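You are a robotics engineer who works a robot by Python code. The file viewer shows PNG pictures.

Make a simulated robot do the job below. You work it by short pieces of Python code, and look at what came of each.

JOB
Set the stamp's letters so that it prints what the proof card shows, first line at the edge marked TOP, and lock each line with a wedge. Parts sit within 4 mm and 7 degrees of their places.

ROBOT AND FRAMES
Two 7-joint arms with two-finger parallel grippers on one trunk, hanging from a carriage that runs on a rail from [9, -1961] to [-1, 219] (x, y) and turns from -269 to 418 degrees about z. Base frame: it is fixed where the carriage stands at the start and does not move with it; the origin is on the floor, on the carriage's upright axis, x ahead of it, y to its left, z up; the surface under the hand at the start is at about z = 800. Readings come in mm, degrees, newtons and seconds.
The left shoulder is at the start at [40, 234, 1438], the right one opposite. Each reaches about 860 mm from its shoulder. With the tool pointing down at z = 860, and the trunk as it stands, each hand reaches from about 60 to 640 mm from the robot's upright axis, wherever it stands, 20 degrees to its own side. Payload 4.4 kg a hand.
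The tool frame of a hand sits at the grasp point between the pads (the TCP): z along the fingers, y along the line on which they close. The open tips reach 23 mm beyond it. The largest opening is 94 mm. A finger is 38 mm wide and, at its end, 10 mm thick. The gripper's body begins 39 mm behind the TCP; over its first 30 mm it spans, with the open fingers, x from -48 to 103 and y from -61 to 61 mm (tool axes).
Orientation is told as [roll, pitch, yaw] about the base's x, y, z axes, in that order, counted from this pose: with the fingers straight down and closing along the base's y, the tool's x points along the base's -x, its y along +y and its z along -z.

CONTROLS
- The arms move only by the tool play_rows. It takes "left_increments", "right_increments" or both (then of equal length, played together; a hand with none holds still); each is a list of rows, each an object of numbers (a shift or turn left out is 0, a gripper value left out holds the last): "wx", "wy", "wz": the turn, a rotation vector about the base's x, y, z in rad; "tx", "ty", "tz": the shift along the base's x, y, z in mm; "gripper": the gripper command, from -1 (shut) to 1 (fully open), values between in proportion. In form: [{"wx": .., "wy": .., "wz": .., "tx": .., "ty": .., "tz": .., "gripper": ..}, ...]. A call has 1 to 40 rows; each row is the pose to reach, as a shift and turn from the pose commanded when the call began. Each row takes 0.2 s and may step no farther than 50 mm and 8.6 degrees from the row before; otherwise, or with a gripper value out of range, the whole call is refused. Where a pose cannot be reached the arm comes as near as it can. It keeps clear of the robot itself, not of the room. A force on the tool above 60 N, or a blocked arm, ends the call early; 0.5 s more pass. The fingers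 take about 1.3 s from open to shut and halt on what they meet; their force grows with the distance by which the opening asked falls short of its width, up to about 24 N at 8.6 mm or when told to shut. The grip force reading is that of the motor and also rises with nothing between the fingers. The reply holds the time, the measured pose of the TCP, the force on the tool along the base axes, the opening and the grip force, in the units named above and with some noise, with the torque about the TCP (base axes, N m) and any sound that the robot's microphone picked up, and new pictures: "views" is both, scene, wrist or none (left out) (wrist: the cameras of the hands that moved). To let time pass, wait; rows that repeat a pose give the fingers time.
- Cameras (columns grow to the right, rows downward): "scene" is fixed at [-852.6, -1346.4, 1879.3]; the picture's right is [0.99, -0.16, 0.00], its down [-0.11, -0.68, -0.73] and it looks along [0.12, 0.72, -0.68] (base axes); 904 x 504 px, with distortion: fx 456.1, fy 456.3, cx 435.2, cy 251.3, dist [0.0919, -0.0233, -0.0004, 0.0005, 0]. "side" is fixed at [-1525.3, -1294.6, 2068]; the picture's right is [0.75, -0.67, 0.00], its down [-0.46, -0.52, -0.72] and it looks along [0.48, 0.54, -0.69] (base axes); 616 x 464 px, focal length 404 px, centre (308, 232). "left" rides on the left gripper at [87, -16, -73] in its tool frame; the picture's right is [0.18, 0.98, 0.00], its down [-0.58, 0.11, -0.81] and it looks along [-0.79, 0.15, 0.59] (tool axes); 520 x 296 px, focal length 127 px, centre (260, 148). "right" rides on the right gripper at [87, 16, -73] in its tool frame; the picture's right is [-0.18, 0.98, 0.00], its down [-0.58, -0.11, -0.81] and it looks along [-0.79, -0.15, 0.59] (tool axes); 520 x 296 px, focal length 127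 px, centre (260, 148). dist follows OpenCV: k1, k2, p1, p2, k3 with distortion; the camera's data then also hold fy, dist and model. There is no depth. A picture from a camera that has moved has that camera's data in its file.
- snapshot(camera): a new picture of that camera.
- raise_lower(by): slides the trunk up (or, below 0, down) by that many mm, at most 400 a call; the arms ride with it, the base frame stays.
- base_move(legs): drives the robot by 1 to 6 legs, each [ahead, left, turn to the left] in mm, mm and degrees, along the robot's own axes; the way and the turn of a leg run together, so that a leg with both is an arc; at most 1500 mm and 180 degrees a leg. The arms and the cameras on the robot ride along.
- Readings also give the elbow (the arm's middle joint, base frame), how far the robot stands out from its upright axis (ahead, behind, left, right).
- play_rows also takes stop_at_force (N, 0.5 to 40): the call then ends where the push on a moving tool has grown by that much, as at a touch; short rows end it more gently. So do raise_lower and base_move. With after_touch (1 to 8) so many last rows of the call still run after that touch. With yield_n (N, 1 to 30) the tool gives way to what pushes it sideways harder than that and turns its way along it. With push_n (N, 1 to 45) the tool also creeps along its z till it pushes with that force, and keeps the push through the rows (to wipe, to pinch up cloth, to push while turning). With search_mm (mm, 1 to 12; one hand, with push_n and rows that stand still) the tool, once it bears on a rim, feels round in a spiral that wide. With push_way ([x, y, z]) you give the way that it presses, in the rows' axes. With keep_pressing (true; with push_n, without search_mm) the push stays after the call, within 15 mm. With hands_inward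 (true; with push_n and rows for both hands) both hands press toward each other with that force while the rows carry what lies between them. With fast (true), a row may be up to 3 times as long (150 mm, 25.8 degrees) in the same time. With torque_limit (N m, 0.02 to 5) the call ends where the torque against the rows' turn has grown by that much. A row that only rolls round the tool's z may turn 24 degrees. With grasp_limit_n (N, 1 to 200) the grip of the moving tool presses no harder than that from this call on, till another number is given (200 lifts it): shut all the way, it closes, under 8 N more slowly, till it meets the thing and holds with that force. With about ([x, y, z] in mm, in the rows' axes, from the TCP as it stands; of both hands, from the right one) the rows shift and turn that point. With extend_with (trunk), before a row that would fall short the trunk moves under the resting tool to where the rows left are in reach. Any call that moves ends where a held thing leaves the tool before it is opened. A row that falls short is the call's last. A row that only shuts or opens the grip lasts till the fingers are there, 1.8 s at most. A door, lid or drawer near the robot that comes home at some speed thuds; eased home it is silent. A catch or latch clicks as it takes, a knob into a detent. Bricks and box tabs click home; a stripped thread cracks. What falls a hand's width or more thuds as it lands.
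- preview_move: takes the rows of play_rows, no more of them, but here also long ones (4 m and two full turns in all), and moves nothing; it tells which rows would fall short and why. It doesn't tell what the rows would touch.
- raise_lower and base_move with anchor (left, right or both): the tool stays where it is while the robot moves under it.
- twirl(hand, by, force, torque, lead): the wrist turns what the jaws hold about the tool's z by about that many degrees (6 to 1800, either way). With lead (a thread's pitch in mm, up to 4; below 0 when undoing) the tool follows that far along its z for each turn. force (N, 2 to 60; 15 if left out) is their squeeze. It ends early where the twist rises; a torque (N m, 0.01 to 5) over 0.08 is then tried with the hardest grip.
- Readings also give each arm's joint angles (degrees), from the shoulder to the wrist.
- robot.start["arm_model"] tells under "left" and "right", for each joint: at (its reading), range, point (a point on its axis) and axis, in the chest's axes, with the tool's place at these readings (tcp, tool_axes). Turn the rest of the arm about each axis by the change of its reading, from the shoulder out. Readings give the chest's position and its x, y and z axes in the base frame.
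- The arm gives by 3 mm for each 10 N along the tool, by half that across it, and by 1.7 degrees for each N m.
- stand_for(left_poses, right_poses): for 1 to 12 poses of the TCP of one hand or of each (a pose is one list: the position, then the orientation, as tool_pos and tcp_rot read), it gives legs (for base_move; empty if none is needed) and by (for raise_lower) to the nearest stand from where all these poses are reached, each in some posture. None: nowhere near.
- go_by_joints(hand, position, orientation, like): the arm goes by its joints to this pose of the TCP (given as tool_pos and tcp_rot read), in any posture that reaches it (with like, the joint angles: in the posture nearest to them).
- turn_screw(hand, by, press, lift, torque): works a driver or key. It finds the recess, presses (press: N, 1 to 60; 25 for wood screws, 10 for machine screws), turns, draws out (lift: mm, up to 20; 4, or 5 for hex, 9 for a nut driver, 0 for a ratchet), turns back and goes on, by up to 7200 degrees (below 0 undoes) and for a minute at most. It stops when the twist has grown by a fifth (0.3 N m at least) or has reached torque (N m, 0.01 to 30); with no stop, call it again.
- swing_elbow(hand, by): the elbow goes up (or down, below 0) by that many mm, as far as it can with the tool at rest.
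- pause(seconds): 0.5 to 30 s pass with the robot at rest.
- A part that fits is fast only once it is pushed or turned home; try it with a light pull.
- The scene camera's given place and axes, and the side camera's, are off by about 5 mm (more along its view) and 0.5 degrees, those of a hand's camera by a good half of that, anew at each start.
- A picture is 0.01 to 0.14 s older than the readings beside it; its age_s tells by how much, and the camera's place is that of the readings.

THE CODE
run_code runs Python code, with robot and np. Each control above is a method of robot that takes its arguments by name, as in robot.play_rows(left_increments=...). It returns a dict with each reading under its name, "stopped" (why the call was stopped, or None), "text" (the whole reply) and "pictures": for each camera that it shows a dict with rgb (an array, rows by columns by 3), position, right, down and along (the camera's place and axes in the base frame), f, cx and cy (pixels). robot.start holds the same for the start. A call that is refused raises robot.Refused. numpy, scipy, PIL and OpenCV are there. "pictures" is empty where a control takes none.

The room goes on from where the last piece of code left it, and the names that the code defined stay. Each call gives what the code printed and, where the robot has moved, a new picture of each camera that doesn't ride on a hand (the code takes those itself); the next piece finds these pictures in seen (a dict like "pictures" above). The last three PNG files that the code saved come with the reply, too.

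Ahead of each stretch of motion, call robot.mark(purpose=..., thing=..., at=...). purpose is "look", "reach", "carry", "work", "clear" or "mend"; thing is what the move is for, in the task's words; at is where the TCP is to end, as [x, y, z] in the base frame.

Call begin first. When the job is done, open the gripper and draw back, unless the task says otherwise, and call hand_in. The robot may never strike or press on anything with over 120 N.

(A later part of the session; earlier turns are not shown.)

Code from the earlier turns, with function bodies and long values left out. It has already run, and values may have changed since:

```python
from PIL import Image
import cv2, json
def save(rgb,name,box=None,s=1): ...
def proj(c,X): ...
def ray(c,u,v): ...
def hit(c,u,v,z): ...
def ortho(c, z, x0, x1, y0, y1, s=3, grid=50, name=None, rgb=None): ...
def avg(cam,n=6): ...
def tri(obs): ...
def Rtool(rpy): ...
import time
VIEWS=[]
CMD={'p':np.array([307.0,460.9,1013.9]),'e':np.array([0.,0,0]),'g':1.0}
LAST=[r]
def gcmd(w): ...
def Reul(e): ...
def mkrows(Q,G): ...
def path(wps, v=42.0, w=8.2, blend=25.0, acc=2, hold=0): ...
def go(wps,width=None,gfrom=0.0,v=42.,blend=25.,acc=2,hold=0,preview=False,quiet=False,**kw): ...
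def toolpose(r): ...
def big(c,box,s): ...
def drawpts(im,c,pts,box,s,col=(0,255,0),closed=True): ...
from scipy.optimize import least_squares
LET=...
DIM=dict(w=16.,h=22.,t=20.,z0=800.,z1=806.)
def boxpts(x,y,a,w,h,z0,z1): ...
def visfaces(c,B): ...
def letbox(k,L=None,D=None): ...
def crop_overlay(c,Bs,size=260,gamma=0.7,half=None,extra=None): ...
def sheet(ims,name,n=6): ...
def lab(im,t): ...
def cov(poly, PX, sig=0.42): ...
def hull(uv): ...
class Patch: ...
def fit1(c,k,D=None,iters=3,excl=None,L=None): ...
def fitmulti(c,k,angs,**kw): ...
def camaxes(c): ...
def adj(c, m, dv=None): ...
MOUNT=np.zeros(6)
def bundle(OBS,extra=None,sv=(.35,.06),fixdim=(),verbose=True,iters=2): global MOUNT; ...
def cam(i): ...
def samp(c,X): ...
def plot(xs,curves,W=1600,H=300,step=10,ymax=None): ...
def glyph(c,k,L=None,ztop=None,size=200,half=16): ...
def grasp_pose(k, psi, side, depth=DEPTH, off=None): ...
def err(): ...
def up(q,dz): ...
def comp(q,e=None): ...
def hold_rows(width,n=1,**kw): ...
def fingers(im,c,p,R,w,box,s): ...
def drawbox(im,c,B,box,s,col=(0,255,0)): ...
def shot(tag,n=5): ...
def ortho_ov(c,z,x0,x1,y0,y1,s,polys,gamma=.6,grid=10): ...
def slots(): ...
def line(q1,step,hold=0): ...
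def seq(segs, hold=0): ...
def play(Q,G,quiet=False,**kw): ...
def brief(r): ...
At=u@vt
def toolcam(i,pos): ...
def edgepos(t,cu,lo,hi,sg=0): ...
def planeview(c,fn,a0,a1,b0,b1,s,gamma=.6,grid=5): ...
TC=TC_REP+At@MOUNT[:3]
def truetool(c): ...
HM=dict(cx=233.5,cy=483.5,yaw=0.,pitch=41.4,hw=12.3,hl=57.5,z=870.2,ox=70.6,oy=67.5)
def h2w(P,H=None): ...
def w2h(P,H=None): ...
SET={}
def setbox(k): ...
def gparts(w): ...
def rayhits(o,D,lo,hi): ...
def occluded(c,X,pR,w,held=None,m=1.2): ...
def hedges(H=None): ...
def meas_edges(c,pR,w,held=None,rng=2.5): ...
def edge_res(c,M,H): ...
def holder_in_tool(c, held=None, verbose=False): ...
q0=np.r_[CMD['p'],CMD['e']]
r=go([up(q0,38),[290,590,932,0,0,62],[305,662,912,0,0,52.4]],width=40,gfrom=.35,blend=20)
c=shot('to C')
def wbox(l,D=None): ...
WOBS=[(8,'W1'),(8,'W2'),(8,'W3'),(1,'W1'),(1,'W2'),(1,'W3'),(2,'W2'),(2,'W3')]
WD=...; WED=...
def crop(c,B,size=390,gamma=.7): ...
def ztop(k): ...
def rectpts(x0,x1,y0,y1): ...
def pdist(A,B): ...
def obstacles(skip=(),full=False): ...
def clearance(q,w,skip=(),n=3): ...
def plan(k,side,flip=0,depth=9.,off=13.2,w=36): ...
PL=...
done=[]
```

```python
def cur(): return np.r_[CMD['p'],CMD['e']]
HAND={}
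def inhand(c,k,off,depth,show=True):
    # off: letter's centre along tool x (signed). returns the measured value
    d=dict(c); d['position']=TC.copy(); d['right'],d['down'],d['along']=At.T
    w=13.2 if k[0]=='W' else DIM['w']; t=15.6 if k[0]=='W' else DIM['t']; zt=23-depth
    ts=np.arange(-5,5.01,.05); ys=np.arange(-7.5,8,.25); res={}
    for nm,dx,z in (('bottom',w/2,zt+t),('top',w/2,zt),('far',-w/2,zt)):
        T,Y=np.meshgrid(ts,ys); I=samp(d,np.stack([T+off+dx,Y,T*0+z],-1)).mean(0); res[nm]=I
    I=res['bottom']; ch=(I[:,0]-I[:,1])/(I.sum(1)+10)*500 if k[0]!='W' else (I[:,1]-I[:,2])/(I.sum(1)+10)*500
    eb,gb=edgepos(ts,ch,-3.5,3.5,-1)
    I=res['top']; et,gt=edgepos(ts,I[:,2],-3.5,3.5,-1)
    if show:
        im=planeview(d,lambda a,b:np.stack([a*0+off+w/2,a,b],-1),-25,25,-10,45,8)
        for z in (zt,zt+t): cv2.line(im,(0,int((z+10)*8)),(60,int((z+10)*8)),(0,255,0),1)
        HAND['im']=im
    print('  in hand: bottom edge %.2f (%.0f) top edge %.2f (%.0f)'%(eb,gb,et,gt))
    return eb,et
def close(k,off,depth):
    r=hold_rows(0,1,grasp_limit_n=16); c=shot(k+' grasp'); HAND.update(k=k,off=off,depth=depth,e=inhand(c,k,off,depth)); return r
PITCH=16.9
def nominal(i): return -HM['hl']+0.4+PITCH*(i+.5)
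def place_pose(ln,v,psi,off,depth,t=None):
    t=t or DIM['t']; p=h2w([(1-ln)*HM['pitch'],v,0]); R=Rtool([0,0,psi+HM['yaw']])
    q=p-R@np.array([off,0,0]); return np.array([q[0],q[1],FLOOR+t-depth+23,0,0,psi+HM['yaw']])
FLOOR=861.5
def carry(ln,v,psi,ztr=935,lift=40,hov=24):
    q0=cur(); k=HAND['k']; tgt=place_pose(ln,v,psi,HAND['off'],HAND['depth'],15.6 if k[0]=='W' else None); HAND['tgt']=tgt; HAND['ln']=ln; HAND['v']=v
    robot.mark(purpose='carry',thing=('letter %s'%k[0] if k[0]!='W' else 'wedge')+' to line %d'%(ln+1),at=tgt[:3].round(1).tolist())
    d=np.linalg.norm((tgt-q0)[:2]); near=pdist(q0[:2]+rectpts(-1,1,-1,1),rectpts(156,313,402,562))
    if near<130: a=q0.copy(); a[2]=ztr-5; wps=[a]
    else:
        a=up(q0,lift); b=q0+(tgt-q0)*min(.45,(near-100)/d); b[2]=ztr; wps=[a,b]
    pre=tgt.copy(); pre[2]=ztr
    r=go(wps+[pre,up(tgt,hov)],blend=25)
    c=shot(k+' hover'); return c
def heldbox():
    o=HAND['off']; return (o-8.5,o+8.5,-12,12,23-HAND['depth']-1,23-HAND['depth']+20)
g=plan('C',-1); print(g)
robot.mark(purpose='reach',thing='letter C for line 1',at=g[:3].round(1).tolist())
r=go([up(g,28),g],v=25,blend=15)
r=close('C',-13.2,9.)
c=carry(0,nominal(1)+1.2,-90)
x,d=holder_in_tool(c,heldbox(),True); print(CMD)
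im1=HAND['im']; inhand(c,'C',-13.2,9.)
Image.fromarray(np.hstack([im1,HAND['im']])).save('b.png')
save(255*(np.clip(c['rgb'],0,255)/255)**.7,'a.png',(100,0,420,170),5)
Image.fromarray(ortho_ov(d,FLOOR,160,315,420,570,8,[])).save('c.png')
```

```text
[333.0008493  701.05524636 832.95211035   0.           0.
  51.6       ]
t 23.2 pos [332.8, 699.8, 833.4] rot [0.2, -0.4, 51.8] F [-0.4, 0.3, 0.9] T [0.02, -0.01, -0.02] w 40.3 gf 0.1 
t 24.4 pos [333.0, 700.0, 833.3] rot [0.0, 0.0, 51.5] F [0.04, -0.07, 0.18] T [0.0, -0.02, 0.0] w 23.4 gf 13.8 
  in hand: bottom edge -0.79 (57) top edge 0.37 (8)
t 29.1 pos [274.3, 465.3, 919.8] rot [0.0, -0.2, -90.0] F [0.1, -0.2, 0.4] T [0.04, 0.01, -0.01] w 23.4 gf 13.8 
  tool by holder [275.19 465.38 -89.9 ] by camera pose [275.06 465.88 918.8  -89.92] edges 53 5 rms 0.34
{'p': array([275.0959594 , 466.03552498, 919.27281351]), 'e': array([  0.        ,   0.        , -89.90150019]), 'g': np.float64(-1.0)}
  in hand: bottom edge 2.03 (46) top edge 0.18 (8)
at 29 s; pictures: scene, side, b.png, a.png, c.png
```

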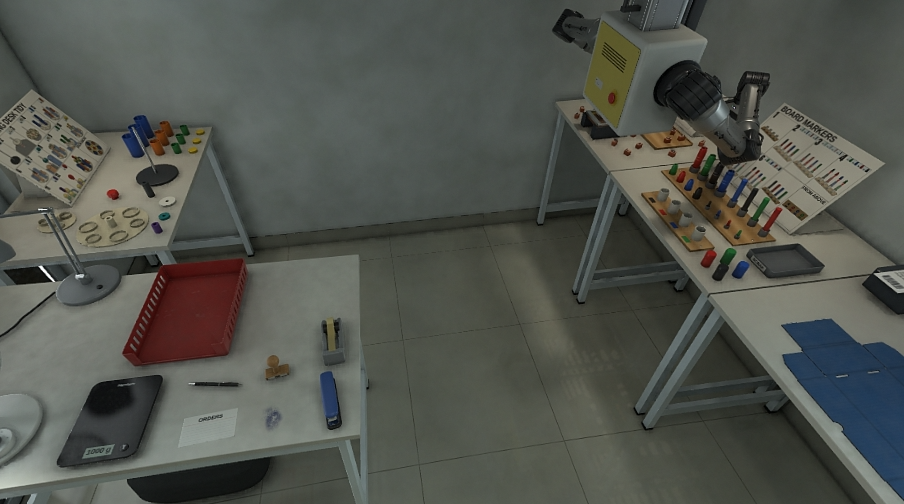

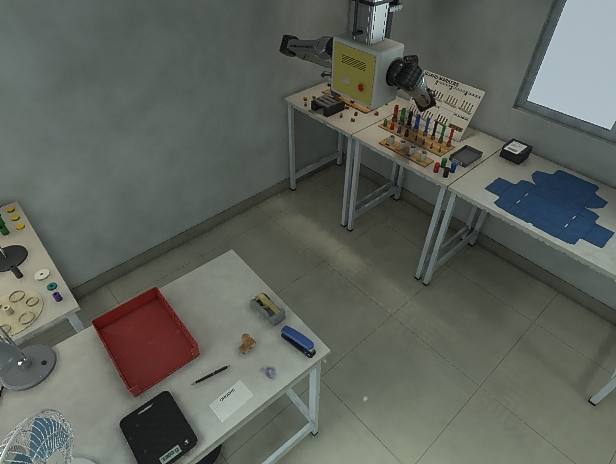

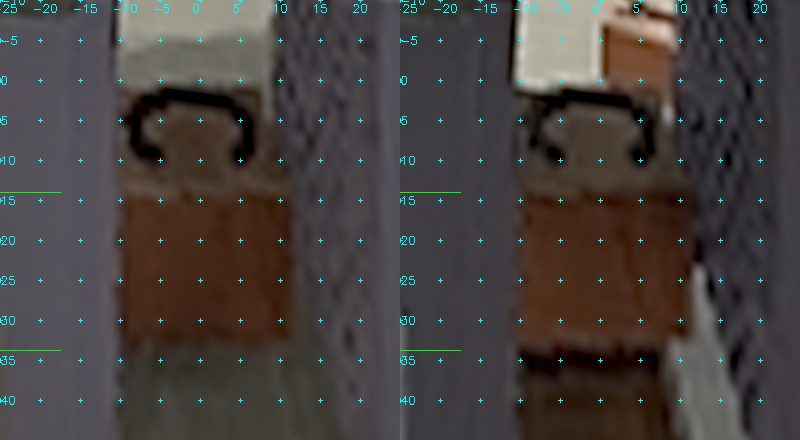

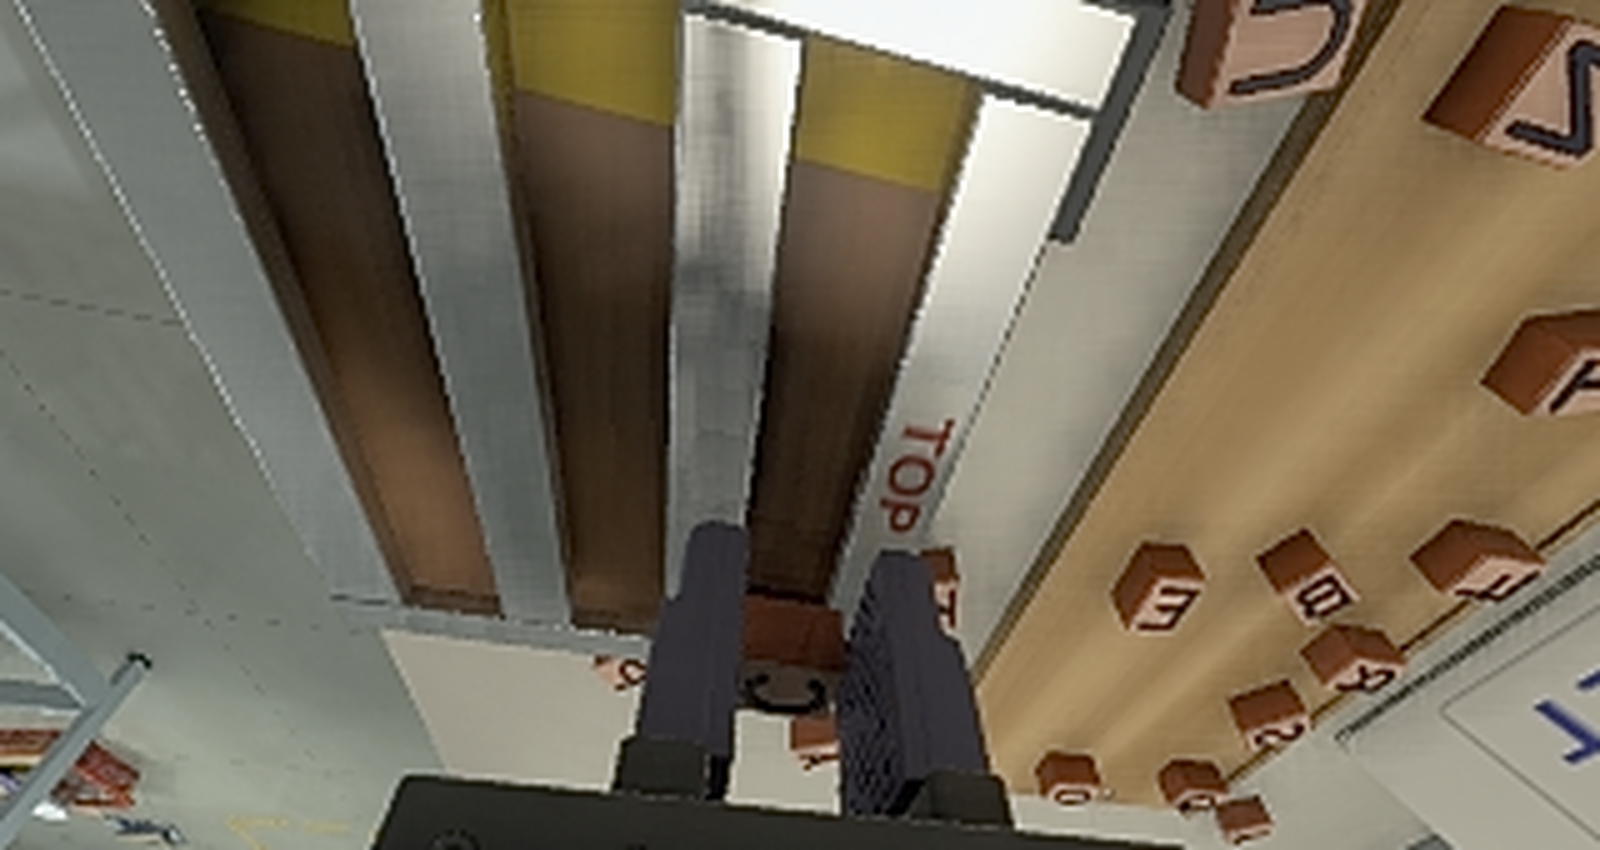

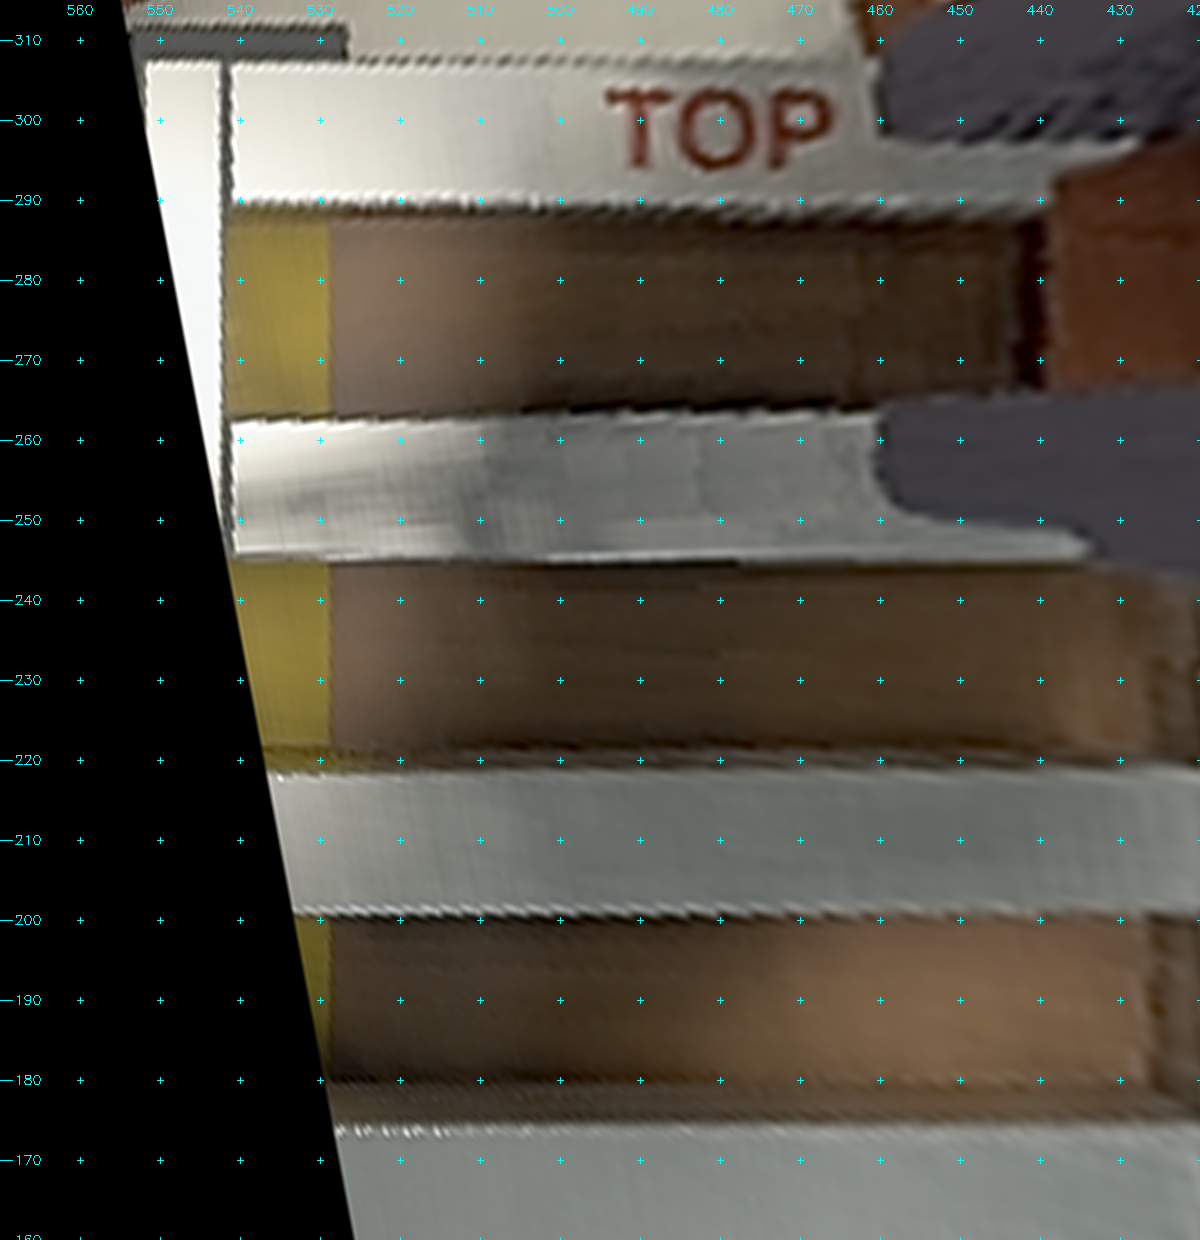

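```python
def nominal(i): return -49.84+16.8*i
def insert(x,v,gap=1.3,off=None,dzend=-0.3,force=4.):
    # x: tool pose by holder at the hover; v: wanted place; gap: signed extra along the slot during the descent
    off=HAND['off'] if off is None else off; k=HAND['k']
    tgt=place_pose(HAND['ln'],v,CMD['e'][2]-HM['yaw'],off,HAND['depth'],15.6 if k[0]=='W' else None)
    dx,dy=tgt[0]-x[0],tgt[1]-x[1]; dz=tgt[2]-CMD['p'][2]+dzend
    print('  correction %.2f %.2f, down %.1f'%(dx,dy,dz))
    Q=seq([([dx,dy+gap,-1.5],4),([dx,dy+gap,dz+9],4.5),([dx,dy+gap,dz+4.5],2.3),([dx,dy,dz+1.2],1.9),([dx,dy,dz],1.3)],hold=1)
    r=play(Q,np.full(len(Q),CMD['g']),stop_at_force=force)
    HAND['left']=float(CMD['p'][2]-(Q[-1,2])); HAND['v']=v; print('  short of the floor by %.1f'%HAND['left'])
    return r
r=insert(x,nominal(1),off=-13.9)
c=shot('C seated'); x2,d=holder_in_tool(c,heldbox(),True)
save(255*(np.clip(c['rgb'],0,255)/255)**.6,'a.png',(200,70,330,170),9)
```

```text
correction -0.09 -0.00, down -24.3
t 31.4 pos [275.1, 466.3, 896.0] rot [-0.1, 0.0, -89.8] F [0.9, -0.7, 0.4] T [-0.01, 0.01, -0.04] w 23.4 gf 14.5 
  short of the floor by 0.0
  tool by holder [275.04 465.81 -89.88] by camera pose [273.91 466.54 895.59 -89.99] edges 47 5 rms 0.47
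at 31 s; pictures: scene, side, a.png
```

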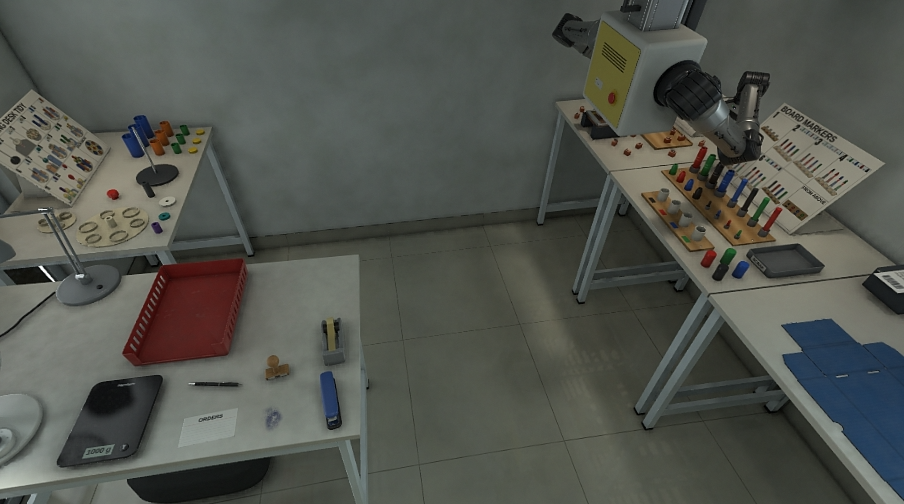

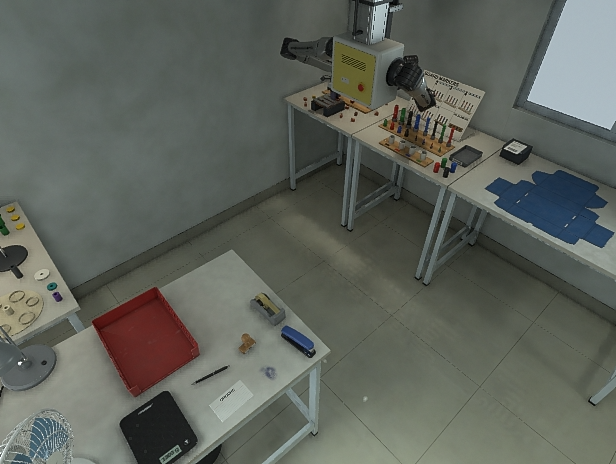

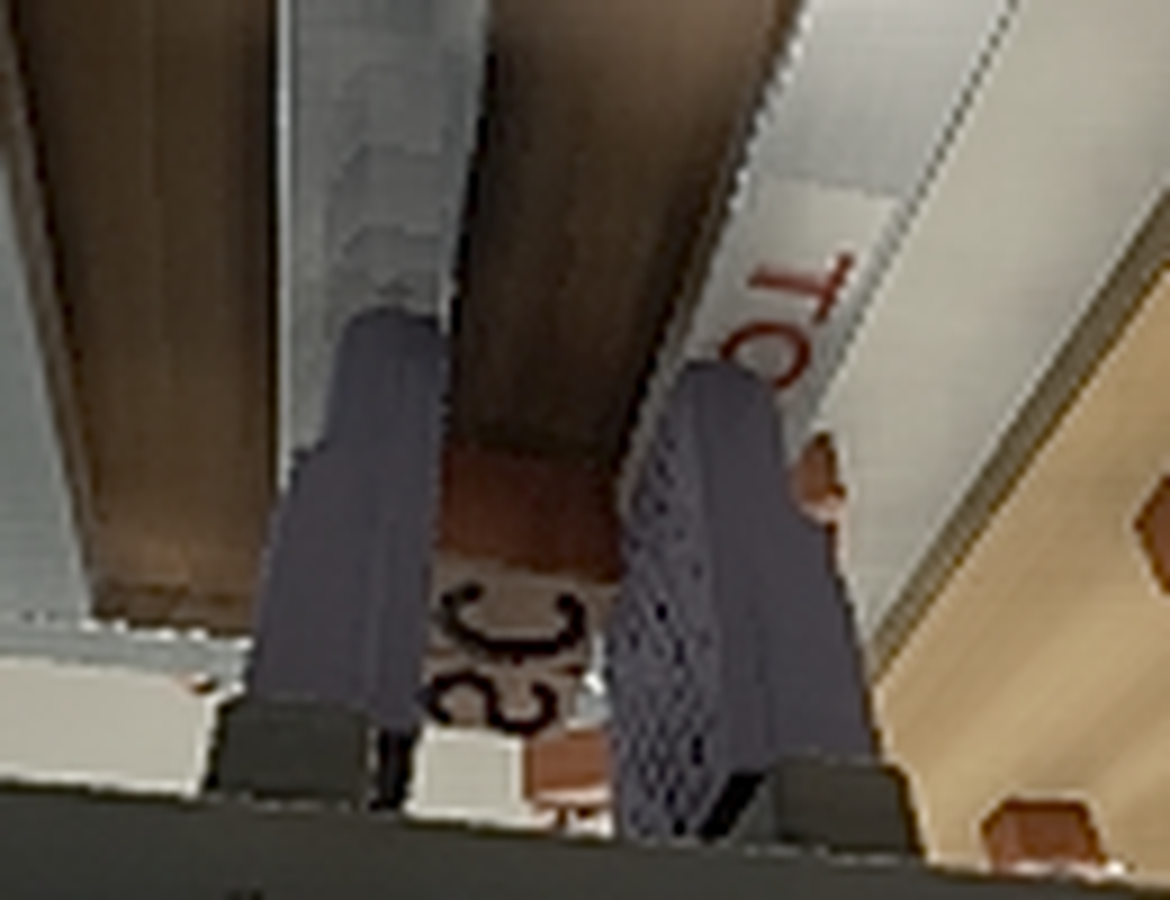

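```python
def release(w=30):
    k=HAND['k']; SET[k]=(HAND['ln'],HAND['v'])
    robot.mark(purpose='clear',thing=('letter %s'%k[0] if k[0]!='W' else 'wedge')+' in line %d'%(HAND['ln']+1),at=(CMD['p']+[0,0,30]).round(1).tolist())
    return hold_rows(w,1,quiet=True)
def reach(k,g,w=36,ln=None,ztr=925,stop=None):
    q0=cur(); robot.mark(purpose='reach',thing=('letter %s'%k[0] if k[0]!='W' else 'wedge')+' for line %d'%(ln+1),at=g[:3].round(1).tolist())
    a=q0.copy(); a[2]=ztr; d=np.linalg.norm((g-q0)[:2]); near=pdist(g[:2]+rectpts(-1,1,-1,1),rectpts(156,313,402,562))
    if near<130: b=g.copy(); b[2]=ztr; wps=[a,b,up(g,22)]
    else:
        b=g+(q0-g)*min(.45,(near-100)/d); b[2]=ztr; wps=[a,b,up(g,36)]
    if stop is not None:
        r=go([a,stop],width=w,gfrom=.3,blend=22); return shot(k+' approach')
    Q=path(wps+[g],blend=22,acc=3); G=np.full(len(Q),gcmd(w)); G[Q[:,2].argmax()>np.arange(len(Q))]=CMD['g']
    return play(Q,G)
def take(k,side,flip,ln,v,depth=9.,off=13.2,w=36,gap=1.3,g=None,place=None):
    if g is None:
        g=plan(k,side,flip,depth,off); print(k,g.round(1),clearance(g,w,[k])); reach(k,g,w,ln)
    c=shot(k+' open'); eb,et=inhand(c,k,side*off,depth); ims=[HAND['im']]
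    assert abs(eb)<2.4,'letter not where expected'
    close(k,side*off,depth); ims.append(HAND['im'])
    wd=LAST[0]['left_grip_width']; assert 22<wd<24.8,'odd width'
    HAND['off']=side*off+HAND['e'][0]+0.1
    c=carry(ln,v+gap,90*side if place is None else place,hov=25)
    x,d=holder_in_tool(c,heldbox(),True); print('  cmd',CMD['p'].round(2),'off',round(HAND['off'],2)); HAND.update(x=x,v=v,gap=gap)
    inhand(c,k,side*off,depth); ims.append(HAND['im'])
    top=np.array(Image.fromarray((255*(np.clip(c['rgb'],0,255)/255)**.65).astype(np.uint8)).crop((140,20,380,170)).resize((1200,750),Image.BICUBIC))
    Image.fromarray(np.vstack([top,np.hstack(ims)])).save('a.png')
def put():
    r=insert(HAND['x'],HAND['v'],HAND['gap']); c=shot(HAND['k']+' seated')
    save(255*(np.clip(c['rgb'],0,255)/255)**.6,'b.png',(200,60,330,170),5)
    assert HAND['left']<1.2,'stopped early'
    release()
release()
take('H',-1,0,0,nominal(2))
```

```text
H [477.6 609.5 842.8   0.    0.  -64.7] [(10.8, 'tray', 'tip'), (16.5, 'lip2', 'tip'), (24.1, 'L1', 'tip')]
t 34.9 pos [477.4, 611.3, 844.4] rot [-0.1, 0.0, -64.8] F [0.3, 0.5, -0.3] T [0.01, -0.02, 0.0] w 36.3 gf 0.1 
  in hand: bottom edge 2.04 (57) top edge -3.23 (12)
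t 36.1 pos [477.3, 611.4, 844.4] rot [-0.1, 0.1, -64.8] F [0.03, 0.1, 0.01] T [0.01, 0.01, 0.0] w 23.3 gf 13.4 
  in hand: bottom edge 1.31 (71) top edge -3.32 (8)
t 38.7 pos [274.3, 481.9, 919.6] rot [0.2, -0.2, -89.8] F [-0.1, -0.1, -0.1] T [0.03, -0.03, -0.01] w 23.3 gf 13.9 
  tool by holder [275.04 481.51 -90.02] by camera pose [273.96 481.93 919.64 -90.02] edges 52 8 rms 0.27
  cmd [275.07 481.36 920.27] off -11.79
  in hand: bottom edge 3.36 (34) top edge 2.54 (8)
at 39 s; pictures: scene, side, a.png
```

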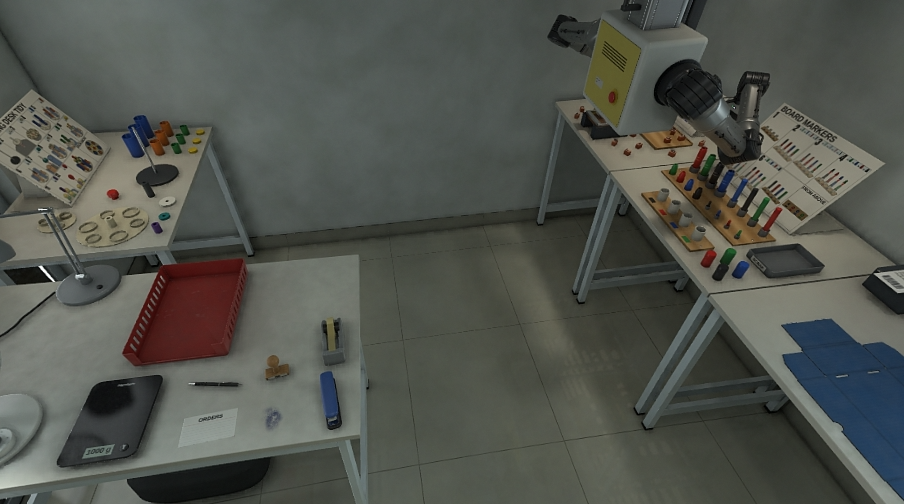

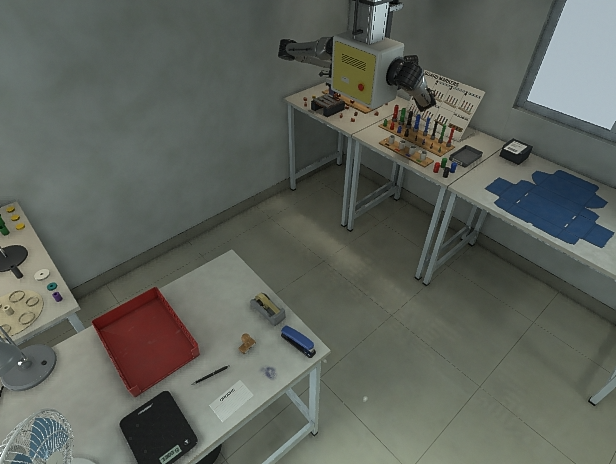

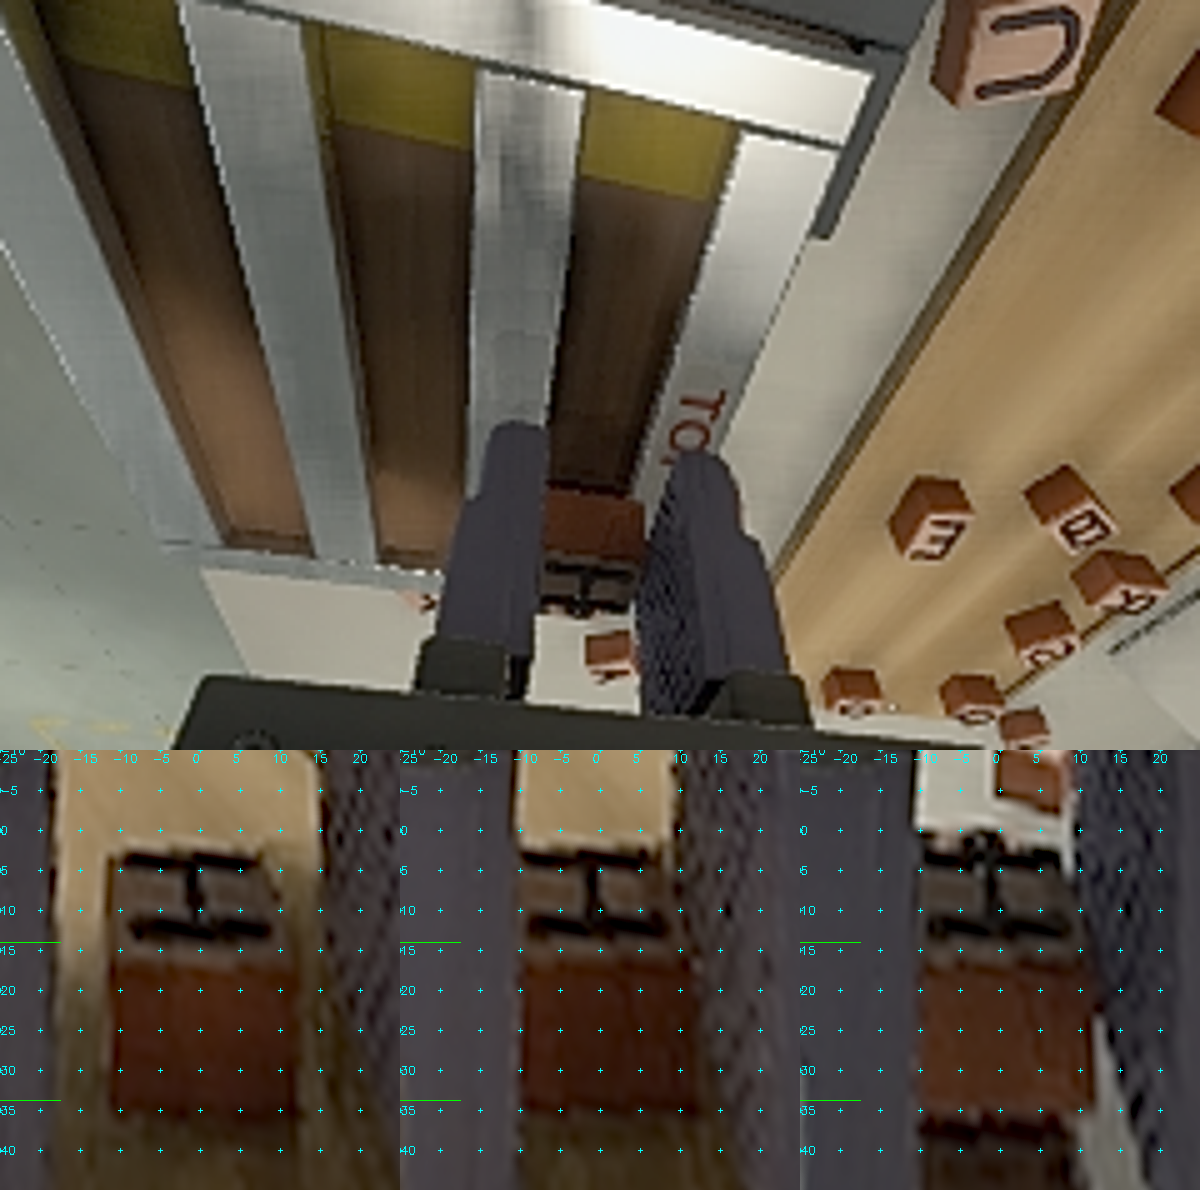

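```python
print([(i,v['tag']) for i,v in enumerate(VIEWS)])
o_=np.array([.9,.3,.8,0,0,0])
VC={1:np.r_[307,460.9,1013.9,0,0,0]-o_,2:np.r_[222,485,975,0,0,0]-o_,3:np.r_[462,500,925,0,0,0]-o_,4:np.r_[423.06,508.56,841.45,0,0,7.43]-o_,5:np.r_[276.3,451.3,916.2,0,0,90]-o_,6:np.r_[276,451.3,894.2,0,0,90]-o_,7:np.r_[276,448.4,894.2,0,0,90]-o_,
8:np.r_[305,662,912,0,0,52.4],9:np.r_[333,701.06,832.95,0,0,51.6],10:np.r_[275.1,466.04,919.27,0,0,-89.9],11:np.r_[275.01,466.04,894.97,0,0,-89.9],12:plan('H',-1),13:plan('H',-1),14:cur()}
for i,q in VC.items(): VIEWS[i]['cmd']=q
def shot(tag,n=4):
    c=avg('left',n); c['tag']=tag; c['tool']=toolpose(LAST[0]); c['w']=LAST[0]['left_grip_width']; c['cmd']=cur(); c['left']=[k for k in LET if k not in SET]; VIEWS.append(c); return c
def ccam(c,dq=None):
    q=c['cmd'] if dq is None else c['cmd']+dq; R=Rtool(q[3:]); d=dict(c); d['position']=q[:3]+R@TC; d['right'],d['down'],d['along']=(R@At).T; return d
def visible(c,k,minres=.55):
    d=ccam(c); B=letbox(k); q=c['cmd']; 
    if occluded(d,B,(q[:3],Rtool(q[3:])),c.get('w',94),None,m=1.5).any(): return False
    if rayhits(d['position'],B-d['position'],np.array([156,402,790]),np.array([313,562,871.])).any(): return False
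    for k2 in LET:
        if k2!=k and k2 not in SET and pdist(hull(proj(d,B)),hull(proj(d,letbox(k2))))<1.0 and (letbox(k2).mean(0)-d['position'])@d['along']>0: return False
    uv=proj(d,B[:4]); J=np.stack([(uv[0]-uv[1])/23.3,(uv[0]-uv[3])/16.2]); return np.linalg.svd(J)[1][-1]>minres
MEAS={}
t=time.time()
for i in (1,2,3,4,5,6,8,9,10,11,12,14):
    for k in LET:
        if k[0]=='W' or k in SET or (k=='H' and i>12): continue
        if visible(VIEWS[i],k,.45):
            a,ea=fit1(ccam(VIEWS[i]),k,iters=2); b,eb=fit1(adj(VIEWS[i],MOUNT),k,iters=2,L=a)
            MEAS[i,k]=(a,b,ea)
print(time.time()-t)
for k in LET:
    obs=[(i,MEAS[i,kk]) for (i,kk) in MEAS if kk==k]
    if obs: print(k,np.round(LET[k][:3],1),' | '.join('v%d %s %s'%(i,np.round(m[0]-LET[k][:3],1),np.round((m[1]-LET[k][:3])[:2],1)) for i,m in obs))
```

```text
[(0, 'start'), (1, 'low'), (2, 'holder0'), (3, 'tray0'), (4, 'S1 at grasp'), (5, 'S1 hover'), (6, 'S1 in'), (7, 'S1 seated'), (8, 'to C'), (9, 'C grasp'), (10, 'C hover'), (11, 'C seated'), (12, 'H open'), (13, 'H grasp'), (14, 'H hover')]
8.411407947540283
F [509.1 461.2   1.4] v5 [ 0.2  0.2 -1.8] [0.5 0.5]
B [457.9 444.8 153.8] v5 [-0.1  0.3 -0.8] [0.2 0.7]
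E [409.6 431.2  96.6] v5 [-0.1  0.3 -0.3] [0.2 0.7] | v6 [-0.9 -0.2 -0.7] [-0.1 -0.1]
O1 [442.8 311.8   2. ] v3 [0.1 1.  0. ] [-0.4  0.4]
A [314.6 307.2  26.5] v1 [-0.6  0.8  0.2] [-0.5 -0.8]
K [337.3 407.9 111.4] v5 [-0.2  0.  -0. ] [0.1 0.6] | v6 [-0.8 -0.4  0.2] [-0.2 -0.4]
P1 [160.  622.8 223.7] v2 [-0.8  1.2  0.1] [0.5 0.4]
P2 [225.4 352.3  37.7] v2 [-0.5  1.3  0. ] [0.8 0.2]
at 39 s; pictures: none, as the robot has not moved
```

```python
def visible(c,k,minres=.5):
    d=ccam(c); B=letbox(k); q=c['cmd']
    if occluded(d,B,(q[:3],Rtool(q[3:])),c.get('w',94),None,m=1.0).any(): return False
    if rayhits(d['position'],B-d['position'],np.array([157,404,790]),np.array([312,558,866.])).any(): return False
    uv=proj(d,B[:4]); J=np.stack([(uv[0]-uv[1])/23.3,(uv[0]-uv[3])/16.2])
    if np.sqrt(abs(np.linalg.det(J)))<minres: return False
    h=hull(proj(d,B))
    for k2 in LET:
        if k2==k or k2 in SET or np.linalg.norm(np.subtract(LET[k][:2],LET[k2][:2]))>90: continue
        B2=letbox(k2)
        if ((B2-d['position'])@d['along']).min()>15 and pdist(h,hull(proj(d,B2)))<1.0: return False
    return True
MEAS={}; SET0=dict(SET)
for i in (1,2,3,4,5,6,8,9,10,11,12,14):
    for k in LET:
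        if k[0]=='W' or k in SET or (k=='H' and i>11): continue
        if visible(VIEWS[i],k,.42):
            a,ea=fit1(ccam(VIEWS[i]),k,iters=2); b,eb=fit1(adj(VIEWS[i],MOUNT),k,iters=2,L=a)
            MEAS[i,k]=(a,b,ea)
for k in LET:
    obs=[(i,MEAS[i,kk]) for (i,kk) in MEAS if kk==k]
    if obs: print(k,np.round(LET[k][:3],1),' | '.join('v%d %s %s'%(i,np.round(m[0]-LET[k][:3],1),np.round((m[1]-LET[k][:3])[:2],1)) for i,m in obs))
save(255*(np.clip(VIEWS[12]['rgb'],0,255)/255)**.7,'b.png',(60,0,460,170),4)
```

```text
L1 [444.2 653.2 169. ] v3 [-0.1  0.6  0.6] [-0.3 -0. ] | v8 [-1.2  0.7 -0.3] [-1.6  0.6] | v9 [-1.   1.6 -0.7] [0.1 0.5] | v12 [-0.5  1.9 -0.3] [-1.6  2.2]
H [483.2 597.6  25.3] v8 [-1.5  0.9  0.5] [-1.8  0.5] | v9 [-1.1  1.4  0.9] [-0.2  0.1]
N [405.3 556.3   0.7] v3 [-0.1  0.7  0. ] [-0.4  0.1] | v5 [0.  0.3 0.6] [0.5 0.7] | v6 [-1.1 -0.6 -0.2] [-0.3 -0.2] | v8 [-0.8  1.3 -0.2] [-1.5  0.9] | v11 [ 0.2  0.4 -1.1] [-0.7  0.6] | v12 [ 0.1  2.7 -0.7] [-1.4  2.4] | v14 [0.6 0.5 0.3] [-1.4  0.5]
T [469.4 517.9 196.3] v3 [-0.2  0.7  0.8] [-0.6  0. ] | v5 [0.5 0.7 1.1] [0.9 1. ] | v6 [-0.8 -0.1  1.3] [0.2 0.2] | v8 [-1.2  1.8  0.7] [-1.4  0.8] | v10 [0.6 1.2 1.3] [-0.1  0.9] | v11 [0.1 0.6 1.3] [-0.4  0.5] | v14 [0.8 0.6 1.2] [-1.4  0.5]
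F [509.1 461.2   1.4] v3 [ 0.   0.8 -0.3] [-0.5  0.1] | v5 [ 0.2  0.2 -1.8] [0.5 0.5] | v10 [ 0.4  1.1 -0.2] [-0.2  0.7] | v11 [-0.6  0.7 -1.1] [-0.9  0.2] | v14 [ 0.4  0.5 -0.3] [-1.7  0.4]
B [457.9 444.8 153.8] v3 [-0.2  0.7 -0.3] [-0.6  0.1] | v4 [-0.7  1.5  0.2] [-0.3  0.2] | v5 [-0.1  0.3 -0.8] [0.2 0.7] | v10 [0.1 1.3 0.7] [-0.6  1. ] | v14 [0.2 0.7 0.5] [-1.9  0.7]
E [409.6 431.2  96.6] v3 [ 0.   0.8 -0. ] [-0.3  0.2] | v4 [-0.5  1.4  0.3] [-0.2  0.3] | v5 [-0.1  0.3 -0.3] [0.2 0.7] | v6 [-0.9 -0.2 -0.7] [-0.1 -0.1] | v10 [ 0.3  1.  -0.4] [-0.3  0.7] | v11 [0.  0.6 0.8] [-1.   0.2] | v14 [0.5 0.4 0.9] [-1.6  0.5]
S3 [503.9 375.4  47.4] v3 [0.  0.9 0. ] [-0.5  0.3] | v4 [-0.6  2.  -0.8] [-0.6  0.5]
D [509.6 317.5   0.9] v3 [ 0.1  0.9 -0. ] [-0.5  0.5]
O1 [442.8 311.8   2. ] v3 [0.1 1.  0. ] [-0.4  0.4]
Y [580.4 274.5 217. ] v3 [ 0.2  0.9 -0. ] [-0.7  0.6]
O2 [418.1 221.2 116.5] v1 [-0.8  1.   0. ] [-0.4 -1. ]
A [314.6 307.2  26.5] v1 [-0.6  0.8  0.2] [-0.5 -0.8] | v2 [-0.3  1.3 -0.6] [1.1 0.2]
K [337.3 407.9 111.4] v5 [-0.2  0.  -0. ] [0.1 0.6] | v6 [-0.8 -0.4  0.2] [-0.2 -0.4]
U [352.5 553.1 199.4] v4 [-0.8  0.4  0.5] [ 0.2 -0.3] | v5 [-0.2  0.5 -0.4] [0.4 0.9] | v6 [-1.  -0.2  0.4] [-0.3  0. ] | v12 [0.6 2.7 0.8] [-1.4  2.5] | v14 [ 0.2  0.4 -0.4] [-1.7  0.5]
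S2 [209.1 681.6  78.8] v2 [-1.   1.5  1.4] [0.4 0.9] | v8 [ 0.2 -0.7 -1.3] [-1.2 -0.1]
P1 [160.  622.8 223.7] v2 [-0.8  1.2  0.1] [0.5 0.4]
P2 [225.4 352.3  37.7] v2 [-0.5  1.3  0. ] [0.8 0.2]
L2 [243.1 266.3 -62. ] v2 [-0.4  1.2  0. ] [0.5 0. ]
at 39 s; pictures: b.png
```

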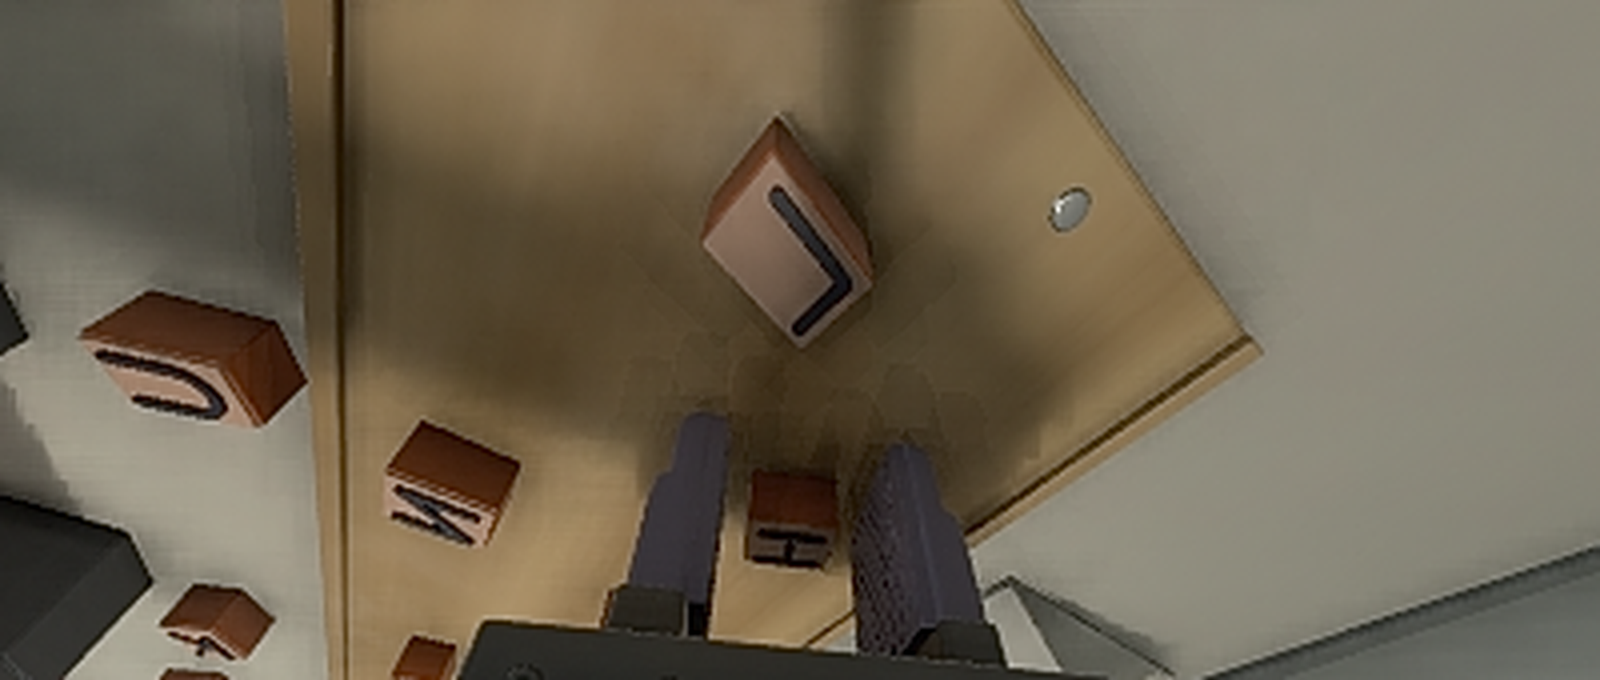

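```python
for k in LET:
    if k not in SET and k[0]!='W': LET[k][0]-=0.25; LET[k][1]+=0.85
HAND['off']=-12.2; HAND['depth']=8.4
def take(k,side,flip,ln,v,depth=9.,off=13.5,w=36,gap=1.3,g=None,place=None):
    if g is None:
        g=plan(k,side,flip,depth,off); cl=clearance(g,w,[k]); print(k,g.round(1),cl); assert cl[0][0]>1; reach(k,g,w,ln)
    c=shot(k+' open'); eb,et=inhand(c,k,side*off,depth); ims=[HAND['im']]
    Image.fromarray(HAND['im']).save('c.png')
    assert abs(eb)<2.6,'letter not where expected'
    finish_take(k,side,ln,v,depth,off,gap,place,ims)
def finish_take(k,side,ln,v,depth,off,gap,place=None,ims=None):
    ims=ims or [HAND['im']]
    close(k,side*off,depth); ims.append(HAND['im'])
    wd=LAST[0]['left_grip_width']; assert 22<wd<24.8,'odd width'
    e=HAND['e'][0]+0.15; HAND['off']=side*off+0.75*e; HAND['depth']=depth-0.3*e
    c=carry(ln,v+gap,90*side if place is None else place,hov=25)
    x,d=holder_in_tool(c,heldbox(),True); print('  cmd',CMD['p'].round(2),'off',round(HAND['off'],2)); HAND.update(x=x,v=v,gap=gap)
    inhand(c,k,side*off,depth); ims.append(HAND['im'])
    top=np.array(Image.fromarray((255*(np.clip(c['rgb'],0,255)/255)**.65).astype(np.uint8)).crop((140,20,380,170)).resize((1200,750),Image.BICUBIC))
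    Image.fromarray(np.vstack([top,np.hstack(ims)])).save('a.png')
    import os
    if os.path.exists('c.png'): os.remove('c.png')
put()
take('O1',-1,0,0,nominal(3))
```

```text
correction 0.04 -1.04, down -24.7
t 41.0 pos [274.5, 480.0, 897.0] rot [0.2, -0.1, -89.8] F [-0.3, 2.0, 0.5] T [0.05, -0.01, -0.02] w 23.3 gf 13.5 
  short of the floor by 0.0
O1 [442.1 326.1 842.8   0.    0.  -88. ] [(10.8, 'tray', 'tip'), (26.1, 'D', 'up'), (33.1, 'S3', 'up')]
t 44.5 pos [442.9, 326.9, 844.1] rot [-0.2, 0.0, -88.0] F [0.5, 0.2, -0.6] T [-0.03, 0.03, 0.0] w 35.9 gf 0.1 
  in hand: bottom edge -1.25 (72) top edge -0.61 (8)
t 45.7 pos [441.5, 327.2, 842.6] rot [-0.2, -0.1, -88.0] F [0.29, -0.04, 0.17] T [-0.04, 0.02, 0.01] w 23.4 gf 13.0 
  in hand: bottom edge -0.88 (85) top edge -0.21 (7)
t 48.4 pos [274.8, 500.7, 920.0] rot [-0.4, -0.3, -89.8] F [-0.1, 0.6, -0.4] T [0.01, -0.01, 0.03] w 23.4 gf 12.5 
  tool by holder [275.82 500.5  -89.77] by camera pose [274.81 500.32 921.09 -89.82] edges 47 6 rms 0.23
  cmd [275.04 500.42 920.05] off -14.05
  in hand: bottom edge -2.06 (34) top edge 0.19 (9)
at 48 s; pictures: scene, side, b.png, a.png
```

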